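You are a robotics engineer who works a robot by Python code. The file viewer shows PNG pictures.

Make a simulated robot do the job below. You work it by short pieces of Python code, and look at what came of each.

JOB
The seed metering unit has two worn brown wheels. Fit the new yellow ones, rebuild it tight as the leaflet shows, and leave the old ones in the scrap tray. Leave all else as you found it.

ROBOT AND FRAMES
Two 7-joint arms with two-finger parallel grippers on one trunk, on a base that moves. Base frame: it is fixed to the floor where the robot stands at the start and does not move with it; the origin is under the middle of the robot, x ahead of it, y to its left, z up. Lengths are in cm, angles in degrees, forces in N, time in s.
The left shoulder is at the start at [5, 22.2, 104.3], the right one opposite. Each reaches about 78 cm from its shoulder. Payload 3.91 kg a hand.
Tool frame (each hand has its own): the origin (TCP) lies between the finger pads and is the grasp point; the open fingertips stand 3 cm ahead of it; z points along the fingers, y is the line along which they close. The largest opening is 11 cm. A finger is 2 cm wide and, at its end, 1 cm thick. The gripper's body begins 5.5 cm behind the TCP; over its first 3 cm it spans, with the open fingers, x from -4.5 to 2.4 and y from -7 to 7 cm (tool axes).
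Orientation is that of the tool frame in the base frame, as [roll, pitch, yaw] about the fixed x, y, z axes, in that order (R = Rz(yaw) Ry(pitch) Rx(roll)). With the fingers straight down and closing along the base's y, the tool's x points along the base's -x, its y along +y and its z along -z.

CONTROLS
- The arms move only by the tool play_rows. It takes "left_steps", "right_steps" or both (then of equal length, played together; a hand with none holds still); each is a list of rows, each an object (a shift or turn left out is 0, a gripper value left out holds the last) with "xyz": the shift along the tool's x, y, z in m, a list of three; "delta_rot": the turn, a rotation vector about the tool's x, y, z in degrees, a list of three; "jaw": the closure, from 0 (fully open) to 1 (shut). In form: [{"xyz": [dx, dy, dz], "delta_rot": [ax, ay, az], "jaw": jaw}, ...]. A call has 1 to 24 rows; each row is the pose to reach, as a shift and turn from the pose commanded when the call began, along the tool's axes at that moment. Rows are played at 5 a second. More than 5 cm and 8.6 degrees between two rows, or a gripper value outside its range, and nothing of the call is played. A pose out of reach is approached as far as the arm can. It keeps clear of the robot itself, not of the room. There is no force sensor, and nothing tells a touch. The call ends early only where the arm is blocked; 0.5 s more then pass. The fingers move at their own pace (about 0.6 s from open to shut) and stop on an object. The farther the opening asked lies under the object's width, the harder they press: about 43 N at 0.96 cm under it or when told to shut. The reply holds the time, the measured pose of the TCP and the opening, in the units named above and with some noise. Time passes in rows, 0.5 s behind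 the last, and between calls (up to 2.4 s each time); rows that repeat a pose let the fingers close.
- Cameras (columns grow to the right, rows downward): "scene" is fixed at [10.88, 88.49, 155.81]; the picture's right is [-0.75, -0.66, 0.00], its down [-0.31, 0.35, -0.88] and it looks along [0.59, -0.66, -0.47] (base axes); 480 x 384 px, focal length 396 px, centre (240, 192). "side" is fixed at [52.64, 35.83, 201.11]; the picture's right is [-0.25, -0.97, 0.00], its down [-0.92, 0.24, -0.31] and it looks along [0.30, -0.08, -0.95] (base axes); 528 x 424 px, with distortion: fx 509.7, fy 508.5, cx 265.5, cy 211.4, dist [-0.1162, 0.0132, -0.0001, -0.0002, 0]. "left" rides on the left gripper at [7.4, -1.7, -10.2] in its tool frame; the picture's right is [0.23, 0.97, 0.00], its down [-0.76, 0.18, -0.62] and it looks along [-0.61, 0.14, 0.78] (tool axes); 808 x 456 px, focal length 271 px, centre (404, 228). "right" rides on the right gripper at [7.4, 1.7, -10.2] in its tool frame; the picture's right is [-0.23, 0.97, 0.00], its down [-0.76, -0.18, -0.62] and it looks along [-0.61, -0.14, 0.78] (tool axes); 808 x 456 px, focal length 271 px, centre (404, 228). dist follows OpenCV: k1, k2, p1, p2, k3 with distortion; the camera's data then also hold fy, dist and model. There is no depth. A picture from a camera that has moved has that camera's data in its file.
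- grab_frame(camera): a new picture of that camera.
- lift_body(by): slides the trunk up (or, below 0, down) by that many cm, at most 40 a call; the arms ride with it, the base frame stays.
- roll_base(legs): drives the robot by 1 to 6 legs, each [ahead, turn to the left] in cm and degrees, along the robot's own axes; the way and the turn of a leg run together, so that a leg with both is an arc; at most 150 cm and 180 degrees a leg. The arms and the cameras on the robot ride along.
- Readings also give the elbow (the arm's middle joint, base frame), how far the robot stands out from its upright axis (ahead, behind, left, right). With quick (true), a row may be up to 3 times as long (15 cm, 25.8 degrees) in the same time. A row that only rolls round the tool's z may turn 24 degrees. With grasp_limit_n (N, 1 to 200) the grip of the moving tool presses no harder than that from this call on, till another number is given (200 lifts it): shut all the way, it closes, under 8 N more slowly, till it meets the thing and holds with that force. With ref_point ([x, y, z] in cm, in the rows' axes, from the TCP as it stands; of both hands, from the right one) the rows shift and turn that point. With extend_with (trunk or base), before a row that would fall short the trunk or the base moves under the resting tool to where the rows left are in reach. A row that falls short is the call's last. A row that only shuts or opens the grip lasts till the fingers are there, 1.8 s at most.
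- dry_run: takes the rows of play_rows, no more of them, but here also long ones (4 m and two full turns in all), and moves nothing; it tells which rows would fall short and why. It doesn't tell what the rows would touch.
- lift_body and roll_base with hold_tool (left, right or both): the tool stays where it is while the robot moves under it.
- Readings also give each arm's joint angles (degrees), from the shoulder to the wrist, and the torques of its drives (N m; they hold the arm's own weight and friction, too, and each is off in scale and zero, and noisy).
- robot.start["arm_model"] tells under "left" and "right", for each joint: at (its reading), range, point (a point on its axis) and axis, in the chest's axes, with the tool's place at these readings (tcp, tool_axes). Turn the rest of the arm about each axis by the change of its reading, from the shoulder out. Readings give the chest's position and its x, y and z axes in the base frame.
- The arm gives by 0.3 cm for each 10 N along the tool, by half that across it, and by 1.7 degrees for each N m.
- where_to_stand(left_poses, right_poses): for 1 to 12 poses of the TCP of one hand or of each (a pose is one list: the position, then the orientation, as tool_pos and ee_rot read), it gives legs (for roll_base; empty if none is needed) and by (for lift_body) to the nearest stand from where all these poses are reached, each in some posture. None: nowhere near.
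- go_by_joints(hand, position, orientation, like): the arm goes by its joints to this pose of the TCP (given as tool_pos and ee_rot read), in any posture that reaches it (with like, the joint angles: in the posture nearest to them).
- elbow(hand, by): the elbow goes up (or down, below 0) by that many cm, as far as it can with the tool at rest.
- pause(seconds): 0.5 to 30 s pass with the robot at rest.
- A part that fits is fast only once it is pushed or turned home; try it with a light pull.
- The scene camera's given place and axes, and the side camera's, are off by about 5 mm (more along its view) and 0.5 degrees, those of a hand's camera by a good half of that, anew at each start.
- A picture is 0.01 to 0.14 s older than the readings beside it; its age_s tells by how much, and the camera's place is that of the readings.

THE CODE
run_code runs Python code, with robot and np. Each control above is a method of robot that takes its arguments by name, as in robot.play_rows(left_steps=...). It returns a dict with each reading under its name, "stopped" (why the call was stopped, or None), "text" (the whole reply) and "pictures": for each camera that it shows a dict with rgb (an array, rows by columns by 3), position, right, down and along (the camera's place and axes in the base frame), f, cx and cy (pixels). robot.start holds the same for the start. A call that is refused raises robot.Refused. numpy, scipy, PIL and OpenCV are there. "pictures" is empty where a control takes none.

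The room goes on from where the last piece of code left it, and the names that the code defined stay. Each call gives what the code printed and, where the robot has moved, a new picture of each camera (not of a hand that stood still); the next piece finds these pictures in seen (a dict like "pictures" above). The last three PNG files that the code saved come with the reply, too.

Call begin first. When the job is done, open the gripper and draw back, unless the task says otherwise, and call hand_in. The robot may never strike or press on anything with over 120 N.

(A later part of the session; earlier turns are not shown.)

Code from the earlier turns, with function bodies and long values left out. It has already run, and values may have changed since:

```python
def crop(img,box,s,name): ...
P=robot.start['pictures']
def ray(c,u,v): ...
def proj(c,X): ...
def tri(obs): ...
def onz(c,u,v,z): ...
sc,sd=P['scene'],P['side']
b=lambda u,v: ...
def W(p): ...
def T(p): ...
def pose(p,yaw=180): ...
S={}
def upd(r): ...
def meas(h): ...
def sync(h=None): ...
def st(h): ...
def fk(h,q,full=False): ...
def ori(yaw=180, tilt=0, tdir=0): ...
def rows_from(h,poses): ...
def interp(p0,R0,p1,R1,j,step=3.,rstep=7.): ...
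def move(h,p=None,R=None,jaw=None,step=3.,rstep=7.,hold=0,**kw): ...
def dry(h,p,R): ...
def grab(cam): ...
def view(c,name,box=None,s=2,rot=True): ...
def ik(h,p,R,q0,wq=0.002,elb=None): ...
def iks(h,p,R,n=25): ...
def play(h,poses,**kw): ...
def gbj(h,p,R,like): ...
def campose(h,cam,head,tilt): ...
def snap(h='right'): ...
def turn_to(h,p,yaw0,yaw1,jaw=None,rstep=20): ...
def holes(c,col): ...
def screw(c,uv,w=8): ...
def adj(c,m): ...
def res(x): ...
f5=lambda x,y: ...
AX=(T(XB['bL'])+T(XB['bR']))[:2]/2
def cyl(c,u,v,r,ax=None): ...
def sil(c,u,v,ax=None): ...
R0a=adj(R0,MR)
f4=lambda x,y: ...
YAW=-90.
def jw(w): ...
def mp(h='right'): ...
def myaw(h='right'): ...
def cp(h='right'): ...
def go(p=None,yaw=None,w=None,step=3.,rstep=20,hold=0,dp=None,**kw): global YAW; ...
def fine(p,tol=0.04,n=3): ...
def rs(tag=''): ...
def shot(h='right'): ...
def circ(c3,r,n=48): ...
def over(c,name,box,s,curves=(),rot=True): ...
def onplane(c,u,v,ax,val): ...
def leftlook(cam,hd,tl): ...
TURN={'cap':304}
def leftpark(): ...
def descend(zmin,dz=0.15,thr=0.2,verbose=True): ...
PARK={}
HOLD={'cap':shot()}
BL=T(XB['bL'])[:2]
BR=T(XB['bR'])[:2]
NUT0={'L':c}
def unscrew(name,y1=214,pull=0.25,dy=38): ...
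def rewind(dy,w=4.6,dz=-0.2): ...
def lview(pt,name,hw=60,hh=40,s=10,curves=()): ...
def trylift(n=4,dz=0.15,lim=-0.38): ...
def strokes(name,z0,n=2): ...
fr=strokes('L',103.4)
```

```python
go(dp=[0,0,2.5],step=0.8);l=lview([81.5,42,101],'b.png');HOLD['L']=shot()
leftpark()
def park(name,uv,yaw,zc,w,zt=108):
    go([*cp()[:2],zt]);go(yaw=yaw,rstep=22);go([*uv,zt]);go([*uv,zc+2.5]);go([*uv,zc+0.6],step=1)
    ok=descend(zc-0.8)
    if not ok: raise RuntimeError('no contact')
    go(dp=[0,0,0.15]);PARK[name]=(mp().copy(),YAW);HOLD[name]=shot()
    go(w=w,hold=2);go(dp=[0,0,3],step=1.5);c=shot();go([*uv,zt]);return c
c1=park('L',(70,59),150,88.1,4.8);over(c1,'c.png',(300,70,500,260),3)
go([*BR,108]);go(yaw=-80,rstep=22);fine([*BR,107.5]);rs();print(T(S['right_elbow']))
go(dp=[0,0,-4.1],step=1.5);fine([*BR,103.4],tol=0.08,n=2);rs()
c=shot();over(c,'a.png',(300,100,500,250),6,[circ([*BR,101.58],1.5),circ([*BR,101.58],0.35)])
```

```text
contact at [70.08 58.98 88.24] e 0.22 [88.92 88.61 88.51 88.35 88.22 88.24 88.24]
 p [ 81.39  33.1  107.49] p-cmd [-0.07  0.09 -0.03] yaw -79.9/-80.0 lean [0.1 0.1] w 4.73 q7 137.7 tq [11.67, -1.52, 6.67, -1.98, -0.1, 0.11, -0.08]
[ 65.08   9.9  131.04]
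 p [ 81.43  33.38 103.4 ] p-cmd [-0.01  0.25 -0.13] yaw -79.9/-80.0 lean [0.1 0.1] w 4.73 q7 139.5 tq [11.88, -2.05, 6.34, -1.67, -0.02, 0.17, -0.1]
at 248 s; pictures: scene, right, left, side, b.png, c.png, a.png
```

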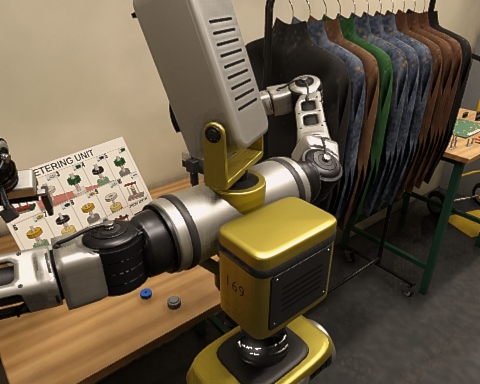

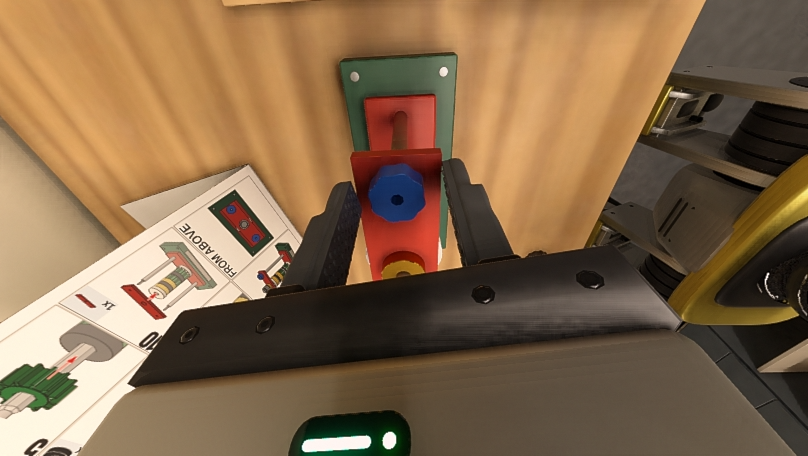

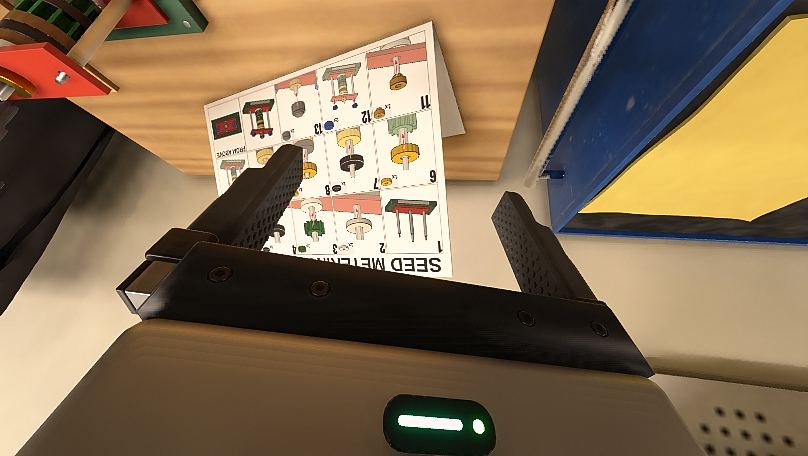

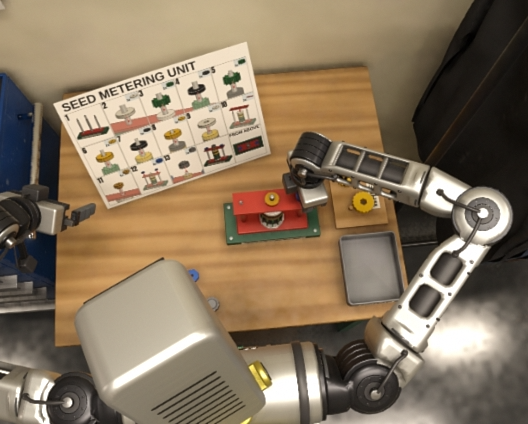

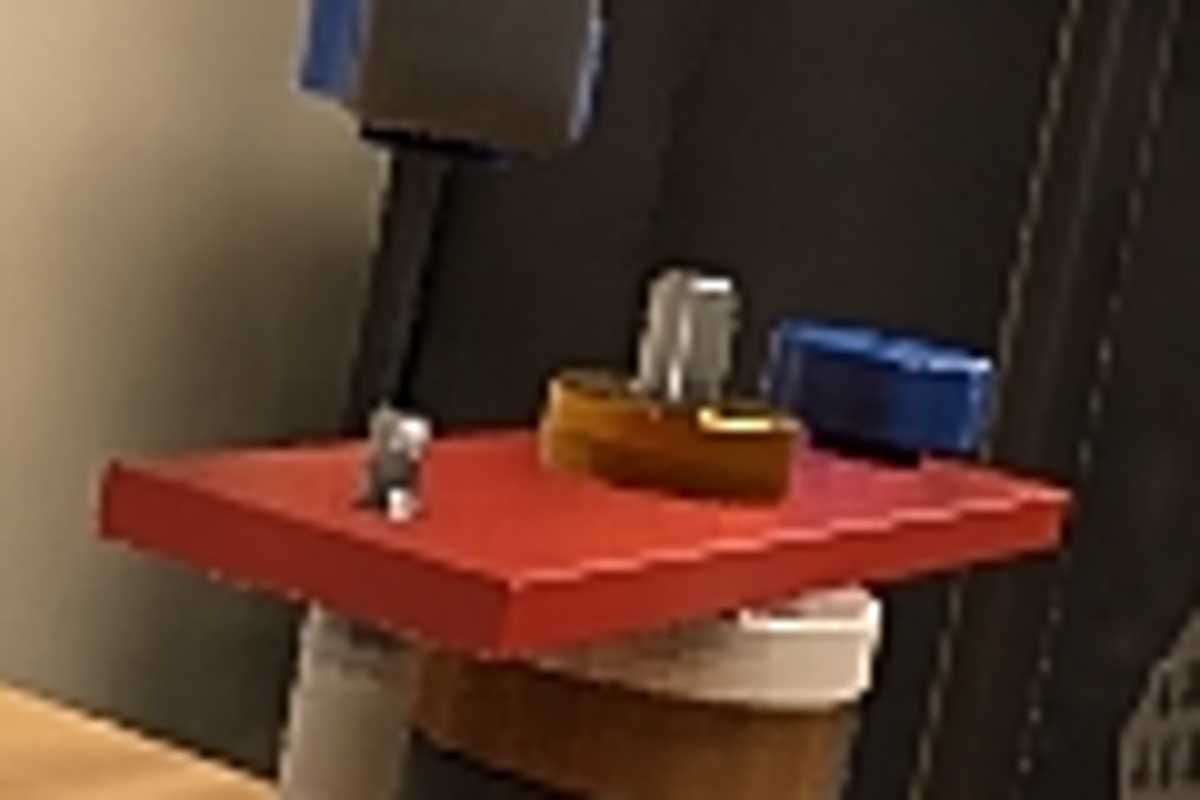

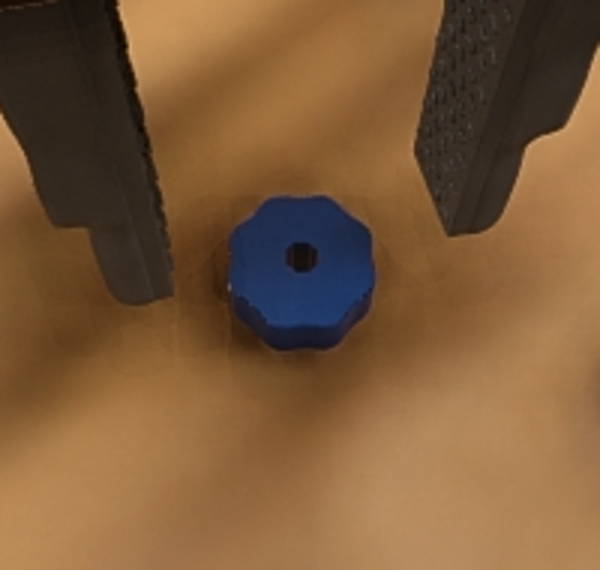

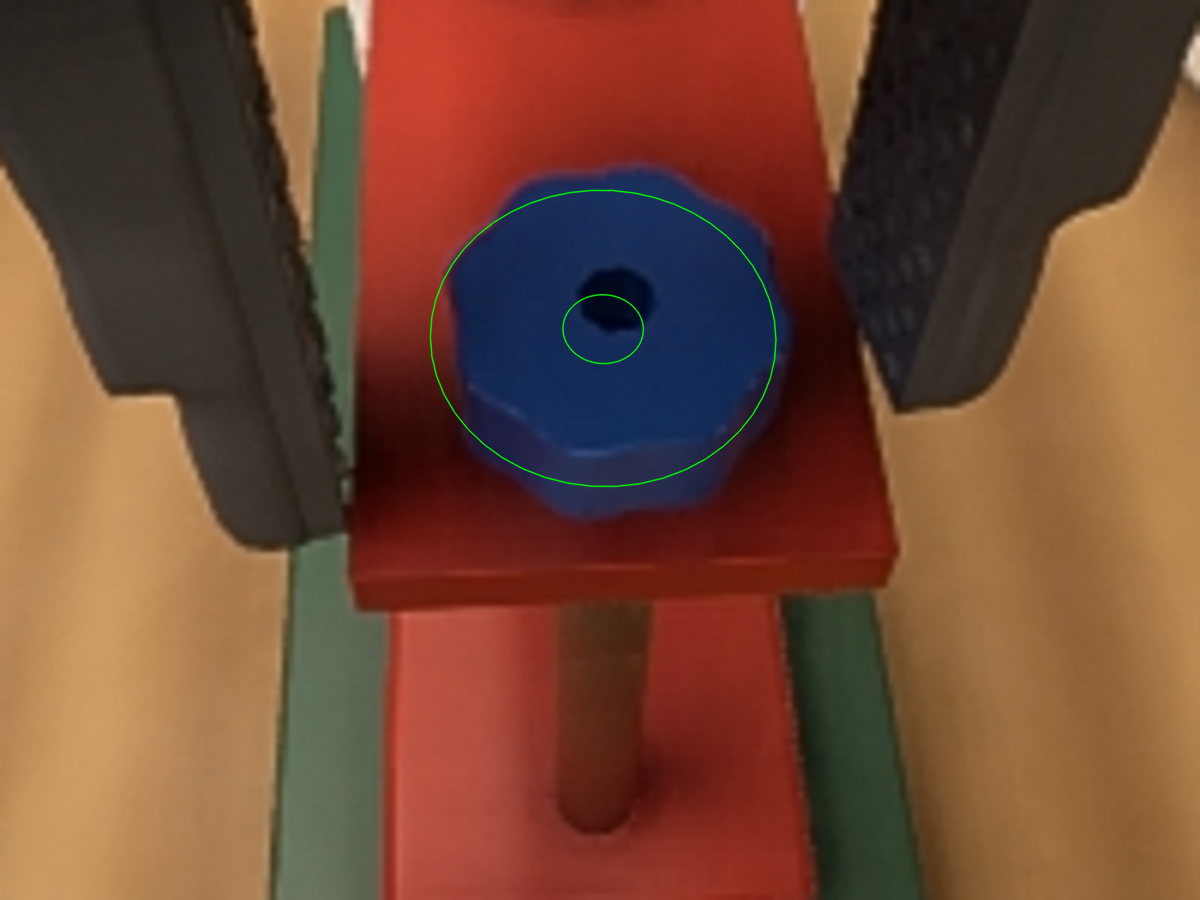

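```python
for vv in (3,0,-4):
    print(vv,[onplane(sc,*p,1,vv).round(0) for p in [(240,60),(285,22),(345,62),(355,100),(350,150),(335,240),(238,200)]])
for vv in (3,0,-4):
    print('side',vv,[onplane(sd,*p,1,vv).round(0) for p in [(413,125),(440,260),(480,265),(527,258),(440,190)]])
print('pole',[T(tri([(sc,268,y),(R0a,*p)])[0]) for y,p in [(100,(130,290)),(150,(200,228))]])
# pole: intersect two planes
def plane(c,a,b):
    p,d1=ray(c,*a);_,d2=ray(c,*b);n=np.cross(d1,d2);return T(n/np.linalg.norm(n)),T(p)
n1,p1=plane(sc,(269,10),(262,320));n2,p2=plane(P['right'],(417,110),(426,265))
print(np.linalg.solve(np.array([n1,n2,[0,0,1]]),[n1@p1,n2@p2,110]))
view(P['scene'],'a.png',(200,0,480,300),4,rot=False)
```

```text
3 [array([101.,   3., 133.]), array([ 82.,   3., 146.]), array([ 60.,   3., 138.]), array([ 55.,   3., 130.]), array([ 55.,   3., 116.]), array([56.,  3., 86.]), array([103.,   3.,  80.])]
0 [array([105.,   0., 133.]), array([ 85.,   0., 146.]), array([ 62.,   0., 138.]), array([ 57.,   0., 129.]), array([ 57.,   0., 115.]), array([58.,  0., 84.]), array([106.,   0.,  78.])]
-4 [array([110.,  -4., 132.]), array([ 89.,  -4., 145.]), array([ 65.,  -4., 137.]), array([ 60.,  -4., 127.]), array([ 60.,  -4., 113.]), array([61., -4., 81.]), array([111.,  -4.,  74.])]
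side 3 [array([99.,  3., 93.]), array([66.,  3., 92.]), array([ 61.,   3., 112.]), array([ 58.,   3., 128.]), array([ 80.,   3., 100.])]
side 0 [array([103.,   0.,  85.]), array([68.,  0., 84.]), array([ 62.,   0., 105.]), array([ 59.,   0., 123.]), array([82.,  0., 93.])]
side -4 [array([108.,  -4.,  74.]), array([70., -4., 73.]), array([63., -4., 96.]), array([ 60.,  -4., 116.]), array([85., -4., 83.])]
pole [array([ 72.23,  23.1 , 123.21]), array([ 76.06,  17.37, 110.45])]
[ 88.92   1.93 110.  ]
at 248 s; pictures: a.png
```

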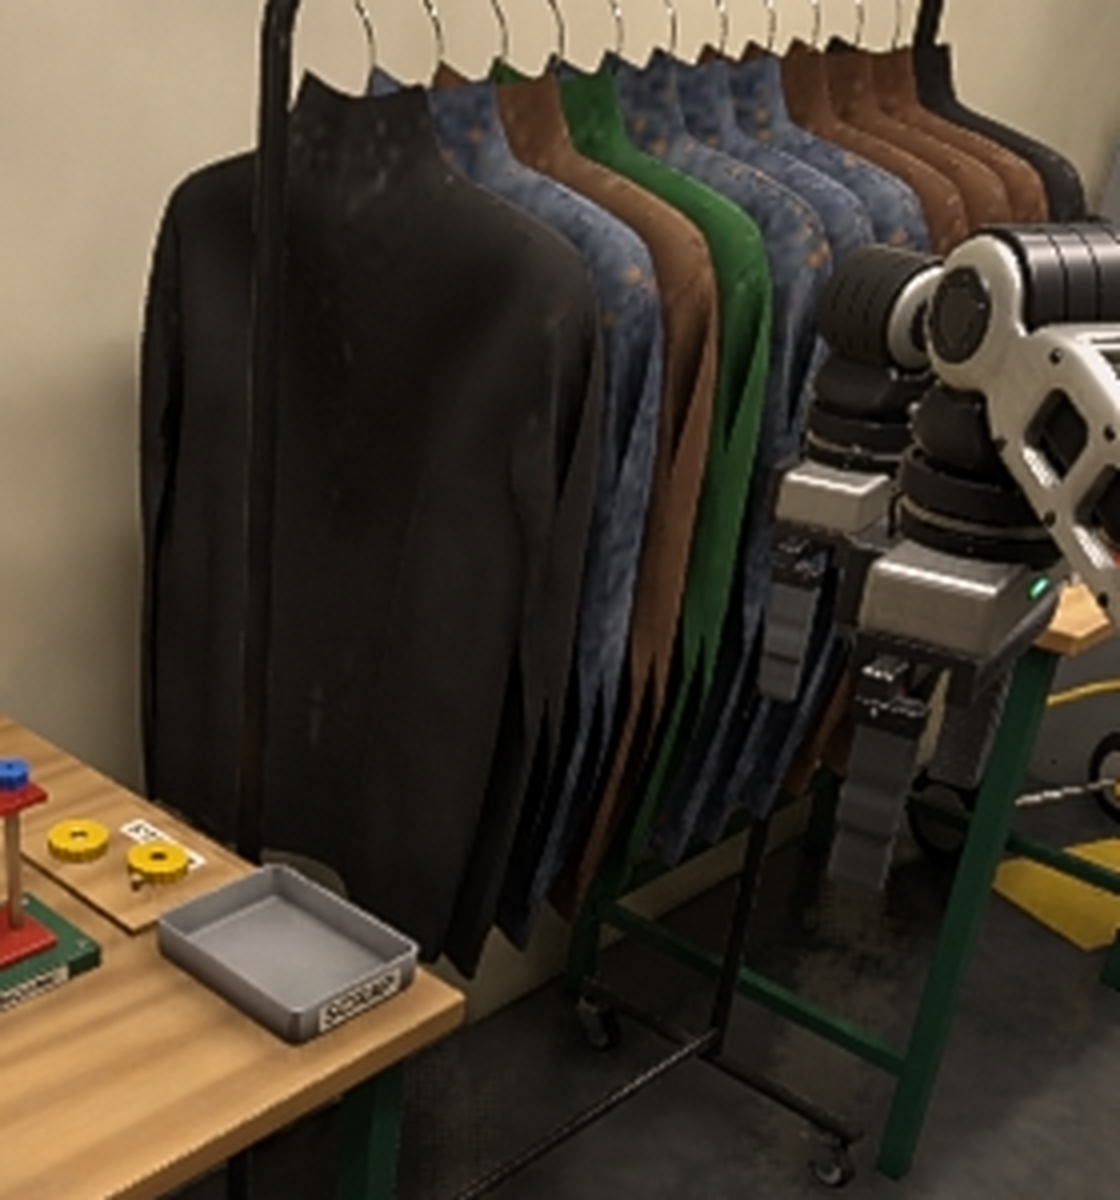

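```python
_go=go
ELMIN=[99]
def guard(lim=9.0):
    for i in range(4):
        e=T(S['right_elbow']);ELMIN[0]=min(ELMIN[0],e[1])
        if e[1]>=lim or e[0]<50: return
        upd(robot.elbow(hand='right',by=3));print('   elbow up',e,'->',T(S['right_elbow']))
def go(*a,**k):
    r=_go(*a,**k);guard();return r
upd(robot.elbow(hand='right',by=5));print(T(S['right_elbow']));rs()
NUT0['R']=c
c=shot();print([h for h in holes(c,'blue')])
go(w=0,grasp_limit_n=25);rs('grip');TURN['R']=0
for k in range(4):
    go(yaw=YAW+3);TURN['R']+=3;rs()
fr=unscrew('R',dy=30);print(fr,ELMIN,T(S['right_elbow']))
c=shot();over(c,'a.png',(300,100,500,250),4)
```

```text
[ 64.88  12.46 134.12]
 p [ 81.43  33.4  103.4 ] p-cmd [-0.01  0.28 -0.13] yaw -79.9/-80.0 lean [0.1 0.1] w 4.73 q7 135.3 tq [10.94, -0.94, 5.52, -2.18, -0.01, 0.1, -0.08]
[]
grip p [ 81.54  33.29 103.41] p-cmd [ 0.1   0.16 -0.12] yaw -79.9/-80.0 lean [0.2 0.1] w 2.9 q7 135.3 tq [11.12, -1.1, 5.09, -1.63, 0.11, 0.48, -0.13]
 p [ 81.54  33.28 103.41] p-cmd [ 0.1   0.15 -0.12] yaw -77.2/-77.0 lean [0.2 0.2] w 2.9 q7 132.8 tq [11.82, -0.59, 6.14, -1.54, -0.1, 0.71, -0.17]
 p [ 81.55  33.29 103.41] p-cmd [ 0.11  0.16 -0.12] yaw -74.2/-74.0 lean [-0.1  0.2] w 2.9 q7 130.5 tq [13.89, -0.8, 7.28, -2.47, -0.02, 0.28, -0.09]
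 p [ 81.55  33.28 103.42] p-cmd [ 0.11  0.15 -0.11] yaw -71.5/-71.0 lean [0.1 0.1] w 2.9 q7 128.1 tq [13.15, -0.78, 7.02, -2.29, -0.25, 0.59, -0.18]
 p [ 81.55  33.28 103.42] p-cmd [ 0.11  0.15 -0.11] yaw -68.2/-68.0 lean [-0.1  0.1] w 2.9 q7 125.6 tq [13.15, -0.79, 6.95, -2.52, -0.07, 0.75, -0.17]
 turn 42 p [ 81.57  33.28 103.42] e [ 0.13  0.16 -0.25] t7 -0.09 t1 13.95 w 2.9
 turn 72 p [ 81.57  33.29 103.43] e [ 0.13  0.17 -0.24] t7 -0.08 t1 13.97 w 2.89
 turn 102 p [ 81.57  33.3  103.44] e [ 0.13  0.18 -0.23] t7 -0.1 t1 14.52 w 2.89
 turn 132 p [ 81.56  33.31 103.45] e [ 0.12  0.18 -0.22] t7 -0.09 t1 14.5 w 2.89
 turn 162 p [ 81.56  33.31 103.46] e [ 0.12  0.18 -0.21] t7 -0.07 t1 14.58 w 2.89
 turn 192 p [ 81.34  33.27 103.37] e [-0.1   0.15 -0.3 ] t7 -0.12 t1 14.68 w 2.89
 turn 222 p [ 81.34  33.26 103.38] e [-0.1   0.14 -0.29] t7 -0.06 t1 15.06 w 2.89
   elbow up [ 66.05   8.91 125.85] -> [ 65.52  10.   128.87]
 turn 252 p [ 81.33  33.25 103.4 ] e [-0.11  0.13 -0.27] t7 0.0 t1 15.06 w 2.89
 turn 282 p [ 81.33  33.25 103.41] e [-0.11  0.13 -0.26] t7 -0.1 t1 14.24 w 2.89
 turn 294 p [ 81.33  33.25 103.41] e [-0.11  0.13 -0.26] t7 -0.11 t1 13.57 w 2.89
False [np.float64(8.908839240027232)] [ 65.82  10.1  127.81]
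at 263 s; pictures: scene, right, side, a.png
```

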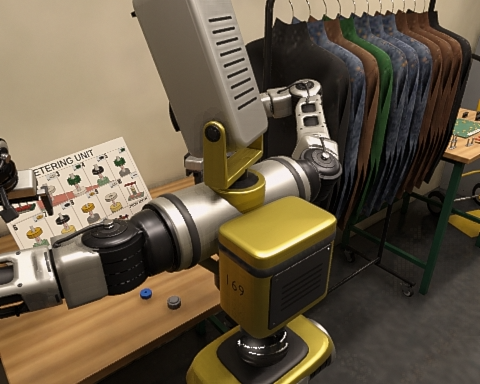

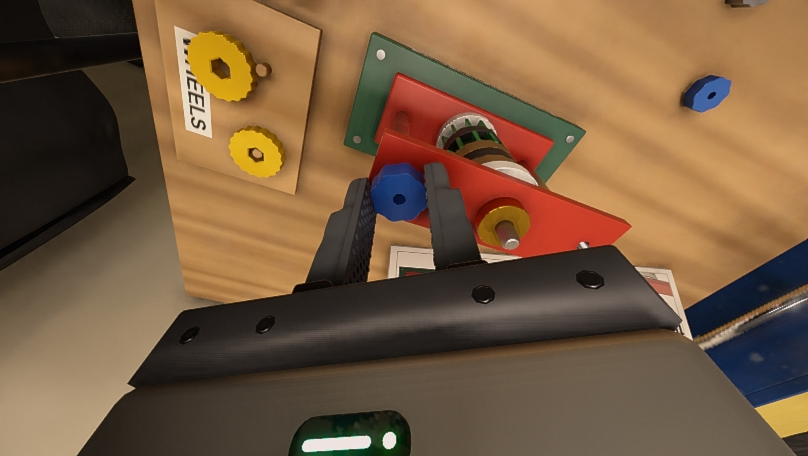

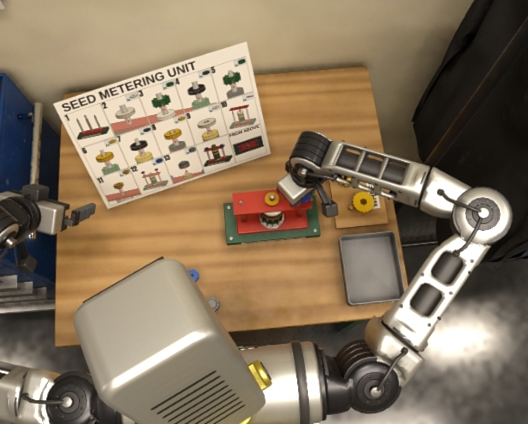

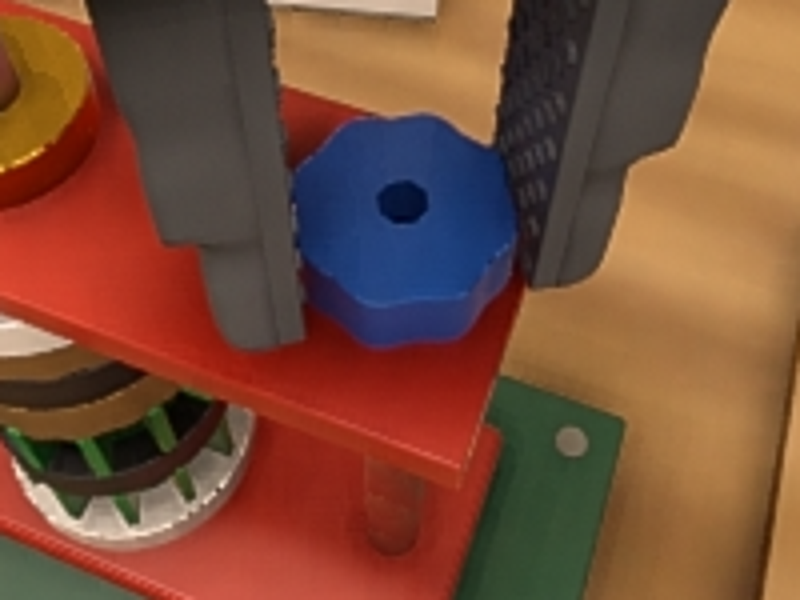

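```python
go(dp=[0,0.1,0])
fr=strokes('R',103.35,n=5);print(fr,TURN,ELMIN)
c=shot();over(c,'a.png',(300,100,500,250),4)
```

```text
grip p [ 81.47  33.25 103.27] p-cmd [ 0.03  0.03 -0.01] yaw -56.2/-56.0 lean [0.2 0. ] w 2.9 q7 114.5 tq [11.71, -0.9, 5.93, -1.34, -0.17, -0.01, -0.05]
 turn 324 p [ 81.47  33.23 103.29] e [ 0.03  0.01 -0.23] t7 -0.1 t1 14.69 w 2.9
 turn 354 p [ 81.49  33.18 103.2 ] e [ 0.05 -0.05 -0.32] t7 -0.08 t1 14.93 w 2.9
 turn 384 p [ 81.49  33.16 103.21] e [ 0.05 -0.07 -0.31] t7 -0.09 t1 15.3 w 2.86
 turn 414 p [ 81.51  33.14 103.22] e [ 0.07 -0.08 -0.3 ] t7 -0.14 t1 13.9 w 2.86
 turn 444 p [ 81.54  33.13 103.23] e [ 0.1  -0.09 -0.29] t7 -0.12 t1 13.99 w 2.86
 turn 474 p [ 81.6   33.18 103.26] e [ 0.16 -0.04 -0.26] t7 -0.05 t1 14.96 w 2.86
 turn 504 p [ 81.62  33.2  103.27] e [ 0.18 -0.03 -0.25] t7 -0.09 t1 13.91 w 2.86
   elbow up [ 65.98   9.   125.92] -> [ 65.82   9.87 128.63]
 turn 534 p [ 81.62  33.22 103.28] e [ 0.18 -0.01 -0.24] t7 0.02 t1 15.14 w 2.86
 turn 564 p [ 81.61  33.24 103.29] e [ 0.17  0.01 -0.23] t7 -0.09 t1 14.01 w 2.86
grip p [ 81.39  33.32 103.44] p-cmd [-0.05  0.1  -0.12] yaw -56.2/-56.0 lean [0.2 0.1] w 2.86 q7 114.0 tq [11.69, -1.06, 5.86, -1.45, -0.16, -0.02, 0.03]
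 turn 594 p [ 81.36  33.27 103.45] e [-0.08  0.04 -0.24] t7 -0.04 t1 12.46 w 2.86
 turn 624 p [ 81.38  33.28 103.52] e [-0.06  0.06 -0.17] t7 -0.09 t1 12.28 w 2.86
 turn 654 p [ 81.39  33.22 103.55] e [-0.05 -0.   -0.14] t7 -0.17 t1 12.64 w 2.86
 turn 684 p [ 81.44  33.19 103.56] e [-0.   -0.04 -0.13] t7 -0.1 t1 12.38 w 2.86
 turn 714 p [ 81.54  33.2  103.62] e [ 0.1  -0.02 -0.07] t7 -0.09 t1 12.07 w 2.86
   lift [ 81.53  33.2  103.62] -0.27
 turn 744 p [ 81.58  33.22 103.64] e [ 0.14 -0.   -0.25] t7 -0.13 t1 14.78 w 2.86
 turn 774 p [ 81.56  33.28 103.68] e [ 0.12  0.05 -0.21] t7 -0.13 t1 13.13 w 2.85
 turn 804 p [ 81.58  33.32 103.69] e [ 0.14  0.1  -0.2 ] t7 -0.09 t1 13.83 w 2.85
   elbow up [ 66.02   8.88 125.42] -> [ 65.51   9.91 128.77]
 turn 834 p [ 81.57  33.36 103.71] e [ 0.13  0.14 -0.18] t7 -0.09 t1 14.01 w 2.85
grip p [ 81.31  33.4  103.62] p-cmd [-0.13  0.18  0.07] yaw -55.9/-56.0 lean [0.1 0.2] w 2.89 q7 114.5 tq [11.33, -1.2, 6.38, -2.65, -0.54, -0.44, -0.04]
 turn 864 p [ 81.33  33.29 103.48] e [-0.11  0.07 -0.39] t7 -0.08 t1 14.31 w 2.89
 turn 894 p [ 81.21  33.23 103.53] e [-0.23  0.01 -0.34] t7 -0.06 t1 14.42 w 2.88
 turn 924 p [ 81.24  33.25 103.59] e [-0.2   0.02 -0.28] t7 -0.09 t1 14.05 w 2.88
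 turn 954 p [ 81.4   33.06 103.69] e [-0.04 -0.16 -0.18] t7 -0.1 t1 13.57 w 2.88
 turn 984 p [ 81.51  33.05 103.66] e [ 0.07 -0.18 -0.21] t7 -0.09 t1 13.39 w 2.88
 turn 1014 p [ 81.67  33.01 103.54] e [ 0.23 -0.21 -0.33] t7 -0.11 t1 12.99 w 2.88
 turn 1044 p [ 81.63  33.13 103.65] e [ 0.19 -0.1  -0.22] t7 -0.09 t1 12.72 w 2.88
 turn 1074 p [ 81.72  33.38 103.62] e [ 0.28  0.16 -0.25] t7 -0.08 t1 12.69 w 2.88
   elbow up [ 66.09   8.88 125.14] -> [ 65.61   9.87 128.33]
 turn 1104 p [ 81.63  33.36 103.63] e [ 0.19  0.14 -0.24] t7 -0.07 t1 13.72 w 2.88
grip p [ 81.42  33.27 103.68] p-cmd [-0.02  0.04  0.06] yaw -56.3/-56.0 lean [0.2 0.1] w 2.88 q7 113.5 tq [10.81, -1.98, 5.9, -1.98, -0.06, 0.01, -0.03]
 turn 1134 p [ 81.42  33.27 103.69] e [-0.02  0.04 -0.24] t7 -0.04 t1 12.93 w 2.88
 turn 1164 p [ 81.42  33.28 103.7 ] e [-0.02  0.05 -0.23] t7 -0.09 t1 12.89 w 2.88
 turn 1194 p [ 81.43  33.28 103.71] e [-0.01  0.05 -0.22] t7 -0.1 t1 13.49 w 2.88
 turn 1224 p [ 81.43  33.28 103.72] e [-0.01  0.05 -0.21] t7 -0.08 t1 14.17 w 2.88
 turn 1254 p [ 81.43  33.28 103.73] e [-0.01  0.05 -0.2 ] t7 -0.05 t1 12.5 w 2.88
 turn 1284 p [ 81.43  33.28 103.74] e [-0.01  0.05 -0.19] t7 -0.12 t1 13.77 w 2.88
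 turn 1314 p [ 81.42  33.28 103.75] e [-0.02  0.05 -0.18] t7 -0.1 t1 13.74 w 2.88
 turn 1344 p [ 81.42  33.27 103.75] e [-0.02  0.04 -0.18] t7 -0.08 t1 13.52 w 2.88
   elbow up [ 66.21   8.95 125.9 ] -> [ 65.91   9.76 128.41]
 turn 1374 p [ 81.42  33.29 103.73] e [-0.02  0.06 -0.2 ] t7 -0.02 t1 13.89 w 2.88
grip p [ 81.58  33.35 104.01] p-cmd [0.14 0.13 0.28] yaw -56.1/-56.0 lean [0.3 0.4] w 2.86 q7 114.1 tq [10.88, -2.23, 5.85, -1.7, -0.01, 0.19, -0.11]
 turn 1404 p [ 81.6   33.37 104.03] e [ 0.16  0.14 -0.23] t7 -0.07 t1 16.31 w 2.86
 turn 1434 p [ 81.61  33.37 104.04] e [ 0.17  0.14 -0.22] t7 -0.06 t1 15.05 w 2.86
 turn 1464 p [ 81.65  33.22 104.3 ] e [ 0.21 -0.    0.04] t7 0.0 t1 11.53 w 2.86
   lift [ 81.61  33.39 104.27] -0.19
 turn 1494 p [ 81.45  33.24 104.38] e [ 0.01  0.02 -0.08] t7 -0.07 t1 11.34 w 2.86
   lift [ 81.5   33.13 104.53] -0.13
   lift [ 81.43  33.26 104.94] 0.03
True {'cap': 380, 'L': 1464.5, 'R': 1494} [np.float64(8.882764641202037)]
at 338 s; pictures: scene, right, side, a.png
```

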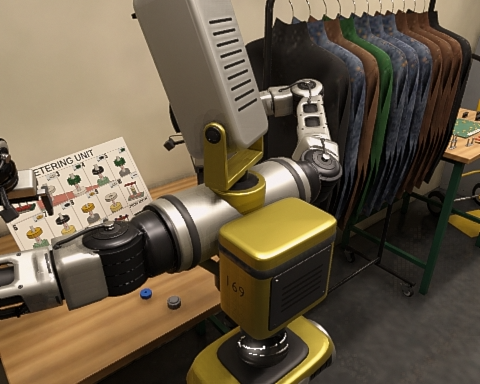

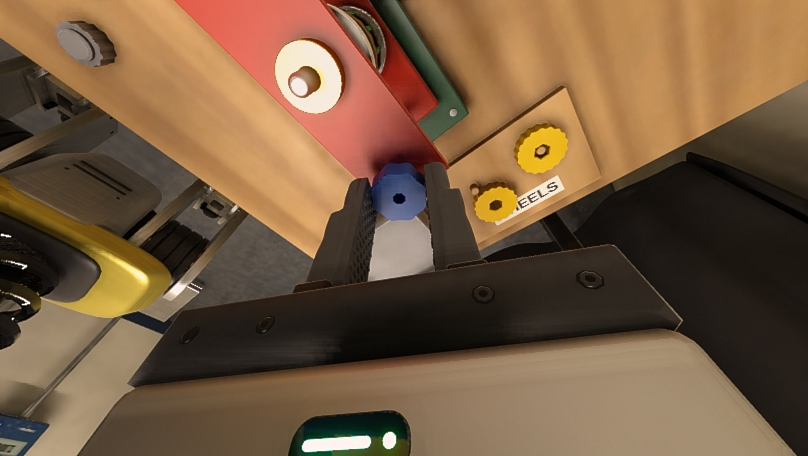

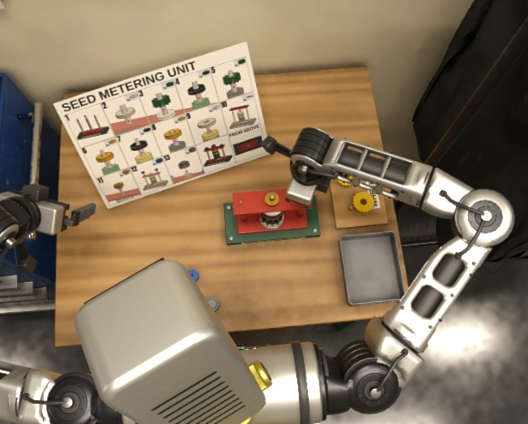

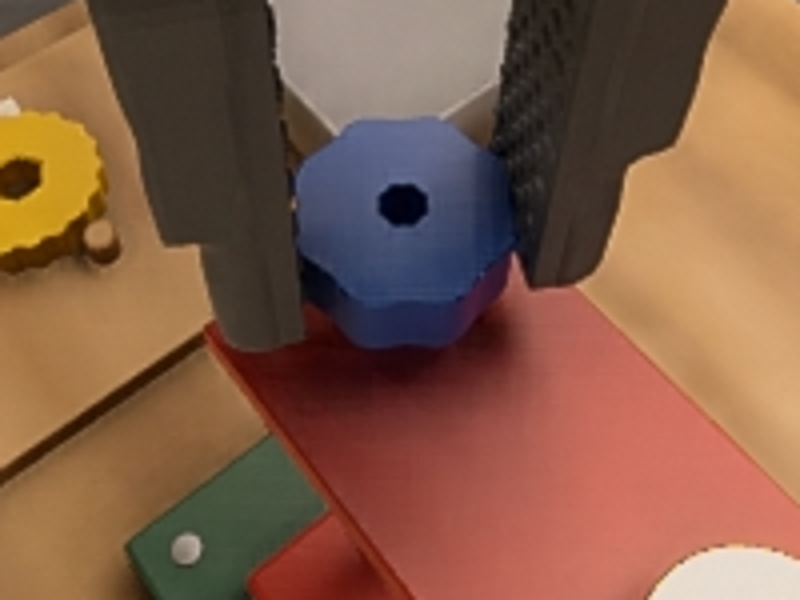

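```python
go(dp=[0,0,2.5],step=0.8)
c1=park('R',(78,59),150,88.2,4.8);over(c1,'c.png',(300,70,500,260),3)
go([*AX,108]);go(yaw=150);fine([*AX,107.5]);c2=shot()
go(dp=[0,0,-4.25],step=1.5);rs()
c=shot();over(c,'a.png',(300,100,500,250),6,[circ([*AX,101.0],1.45),circ([*AX,102.3],0.45)])
```

```text
contact at [78.09 59.08 88.39] e 0.34 [88.8  88.65 88.65 88.42 88.39 88.39]
 p [ 81.45  39.87 103.24] p-cmd [ 0.09 -0.01  0.05] yaw 150.1/150.0 lean [0.  0.1] w 4.77 q7 -80.3 tq [12.25, -0.07, 6.48, -1.21, -0.11, 0.03, -0.07]
at 356 s; pictures: scene, right, side, c.png, a.png
```

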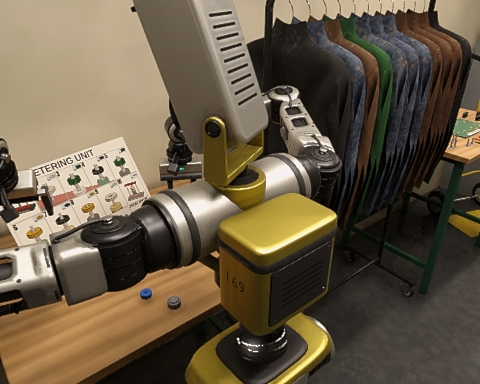

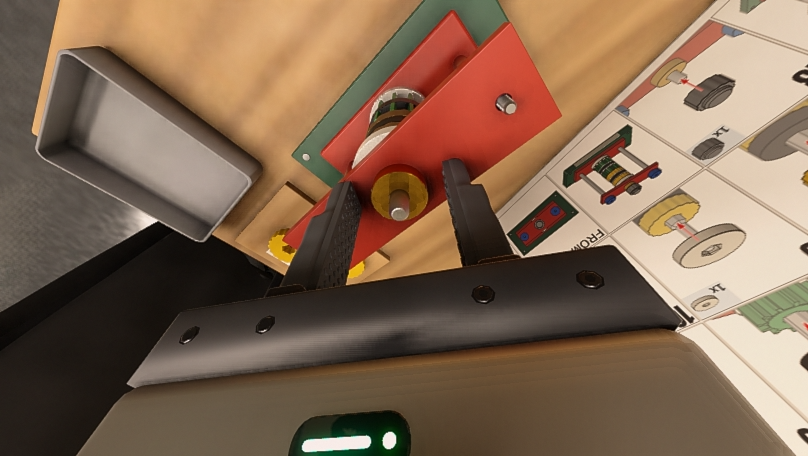

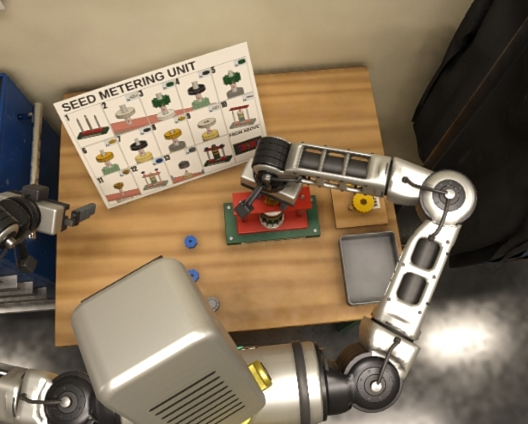

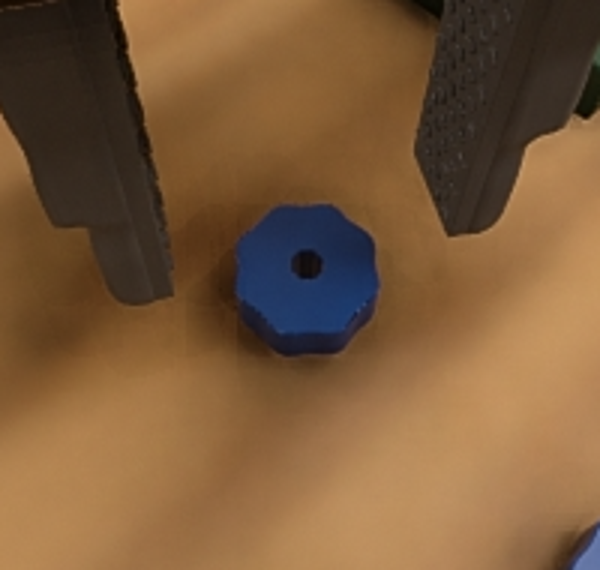

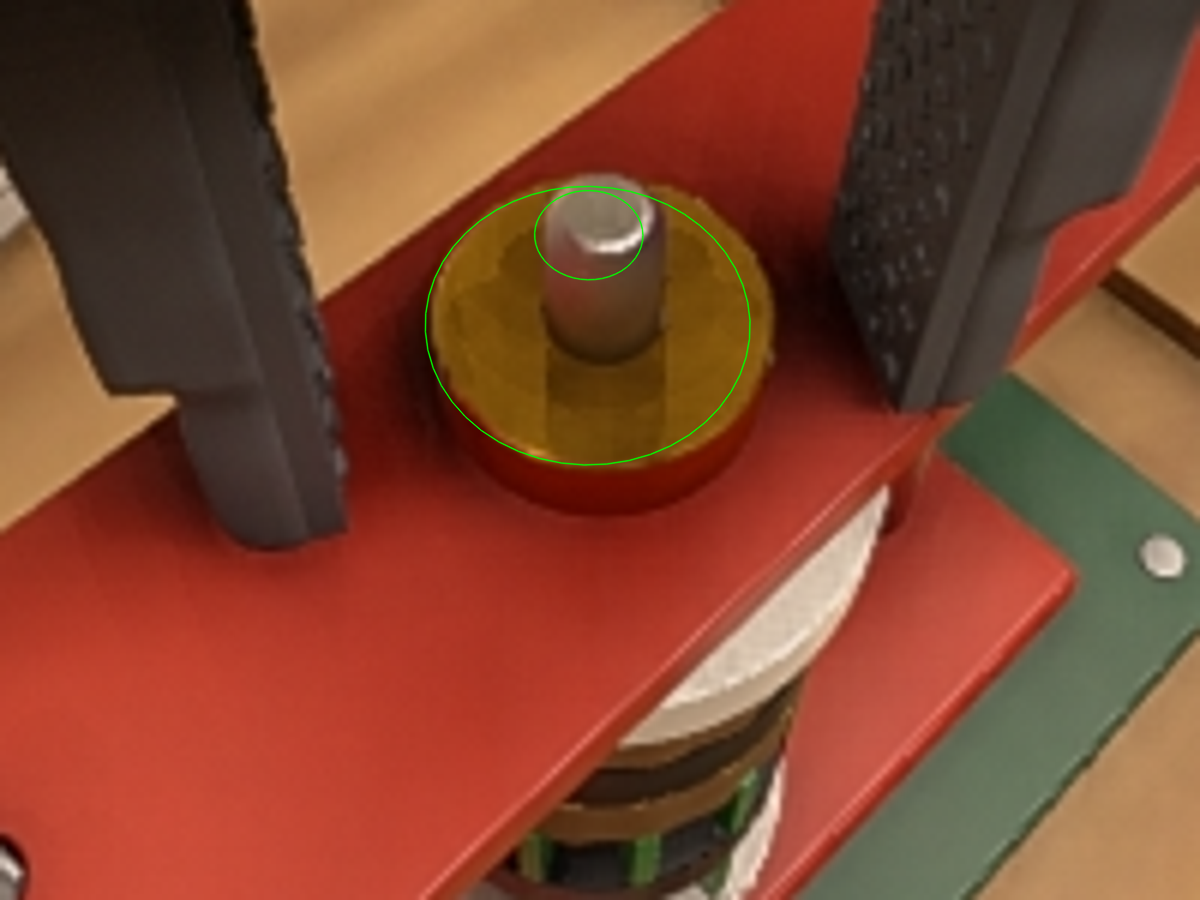

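```python
def leftobs(cam=(68,70,105),hd=-62,tl=46):
    move('left',[80,70,110],ori(135,35,-45));leftlook(list(cam),hd,tl)
leftobs()
go(w=0,grasp_limit_n=25);rs('grip');HOLD['bush0']=shot()
def pullup(total,dz=0.15,lim=-0.5,big=0.5):
    z0=mp()[2];e0=(mp()-cp())[2];log=[]
    while mp()[2]-z0<total:
        e=(mp()-cp())[2]-e0
        go(dp=[0,0,dz if (e<-0.2 or mp()[2]-z0<0.4) else big]);e=(mp()-cp())[2]-e0;log.append((round(mp()[2],2),round(e,2)))
        if e<lim: print('held',[(float(a),float(b)) for a,b in log]);return False
    print('up',[(float(a),float(b)) for a,b in log]);return True
ok=pullup(3.8);rs()
l=lview([81.5,41,102],'b.png')
```

```text
grip p [ 81.47  39.83 103.22] p-cmd [ 0.11 -0.06  0.03] yaw 150.1/150.0 lean [0.  0.1] w 2.87 q7 -80.5 tq [12.27, 0.33, 6.63, -1.05, -0.08, 0.0, -0.05]
up [(103.25, -0.12), (103.51, -0.01), (103.61, -0.06), (103.76, -0.06), (104.24, -0.08), (104.75, -0.07), (105.17, -0.15), (105.76, -0.06), (106.31, -0.01), (106.8, -0.02), (107.4, 0.08)]
 p [ 81.4   40.03 107.4 ] p-cmd [0.05 0.14 0.11] yaw 150.0/150.0 lean [0.  0.1] w 2.87 q7 -81.3 tq [12.99, -0.72, 6.88, -1.98, 0.02, 0.11, -0.11]
at 366 s; pictures: scene, right, left, side, b.png
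```

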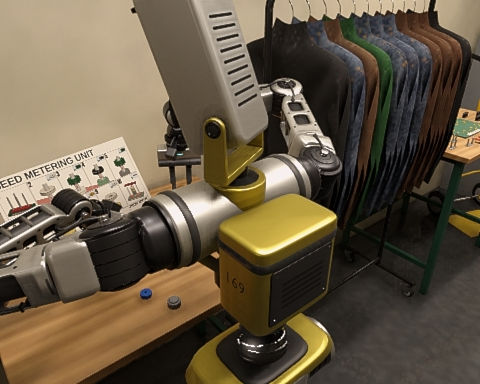

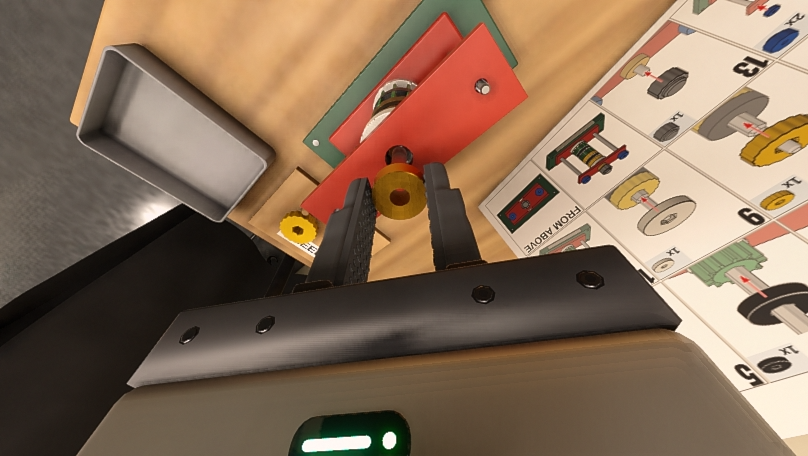

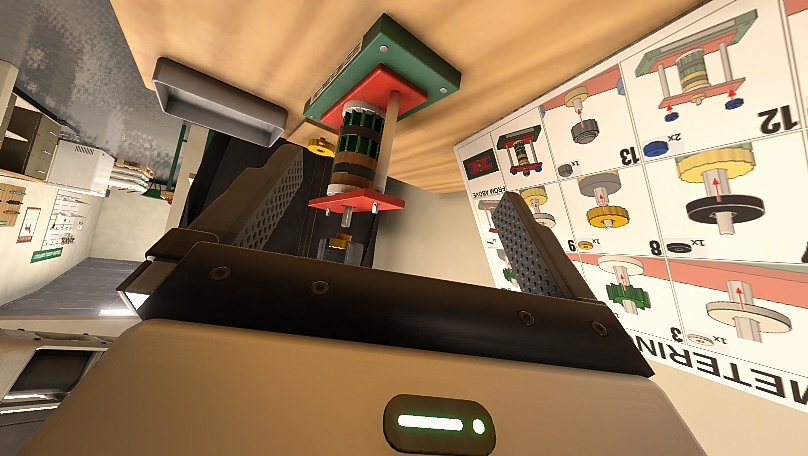

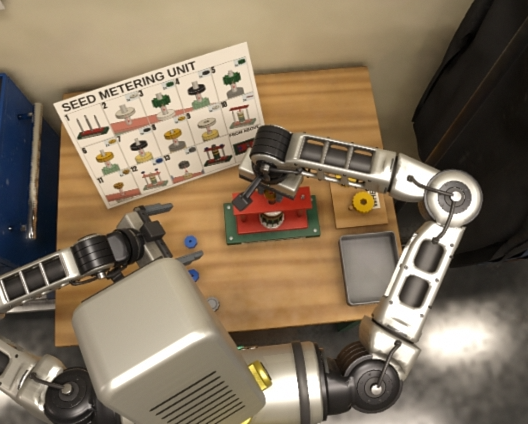

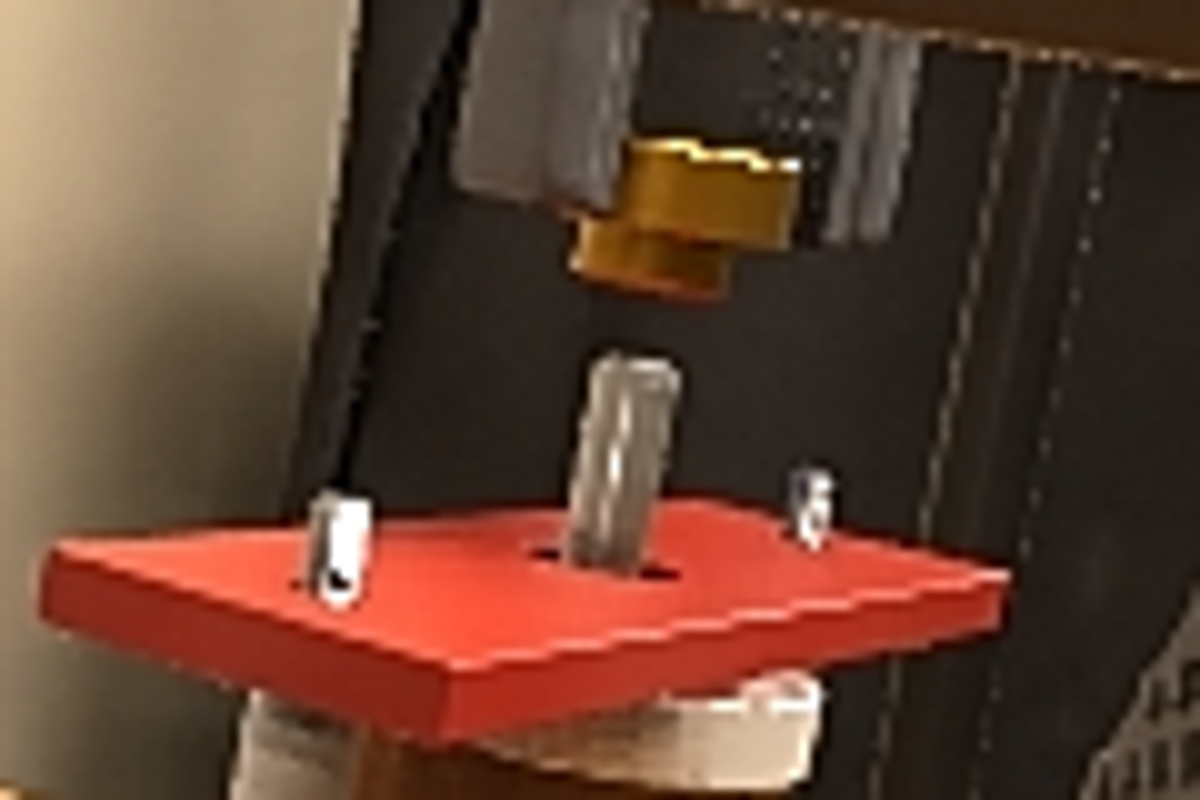

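```python
leftpark()
c1=park('bush',(70,51),150,88.8,4.8,zt=109);over(c1,'c.png',(300,70,500,260),3)
go([*AX,109],w=7);go(yaw=89.3);fine([*AX,107]);PL1=shot();rs()
go(dp=[0,0,-5.0],step=1.5);rs()
c=shot();PL0=c;over(c,'a.png',(280,0,520,260),5,[circ([*AX,100.0],0.92),circ([*BL,100],0.36),circ([*BR,100],0.36)])
over(PL1,'b.png',(280,0,520,260),5,[circ([*AX,100.0],0.92),circ([*BL,100],0.36),circ([*BR,100],0.36)])
```

```text
contact at [70.   51.18 88.68] e 0.29 [89.44 89.3  89.2  88.98 88.96 88.71 88.68 88.68]
 p [ 81.48  39.83 107.97] p-cmd [0.11 0.08 0.05] yaw 89.3/89.3 lean [-0.1  0.1] w 6.95 q7 -22.3 tq [11.73, -0.86, 6.46, -1.84, -0.09, 0.0, -0.05]
 p [ 81.53  39.86 102.91] p-cmd [ 0.17  0.11 -0.01] yaw 89.3/89.3 lean [0.  0.1] w 6.95 q7 -20.7 tq [12.0, 0.34, 6.34, -1.07, -0.18, -0.09, -0.02]
at 387 s; pictures: scene, right, left, side, c.png, a.png, b.png
```

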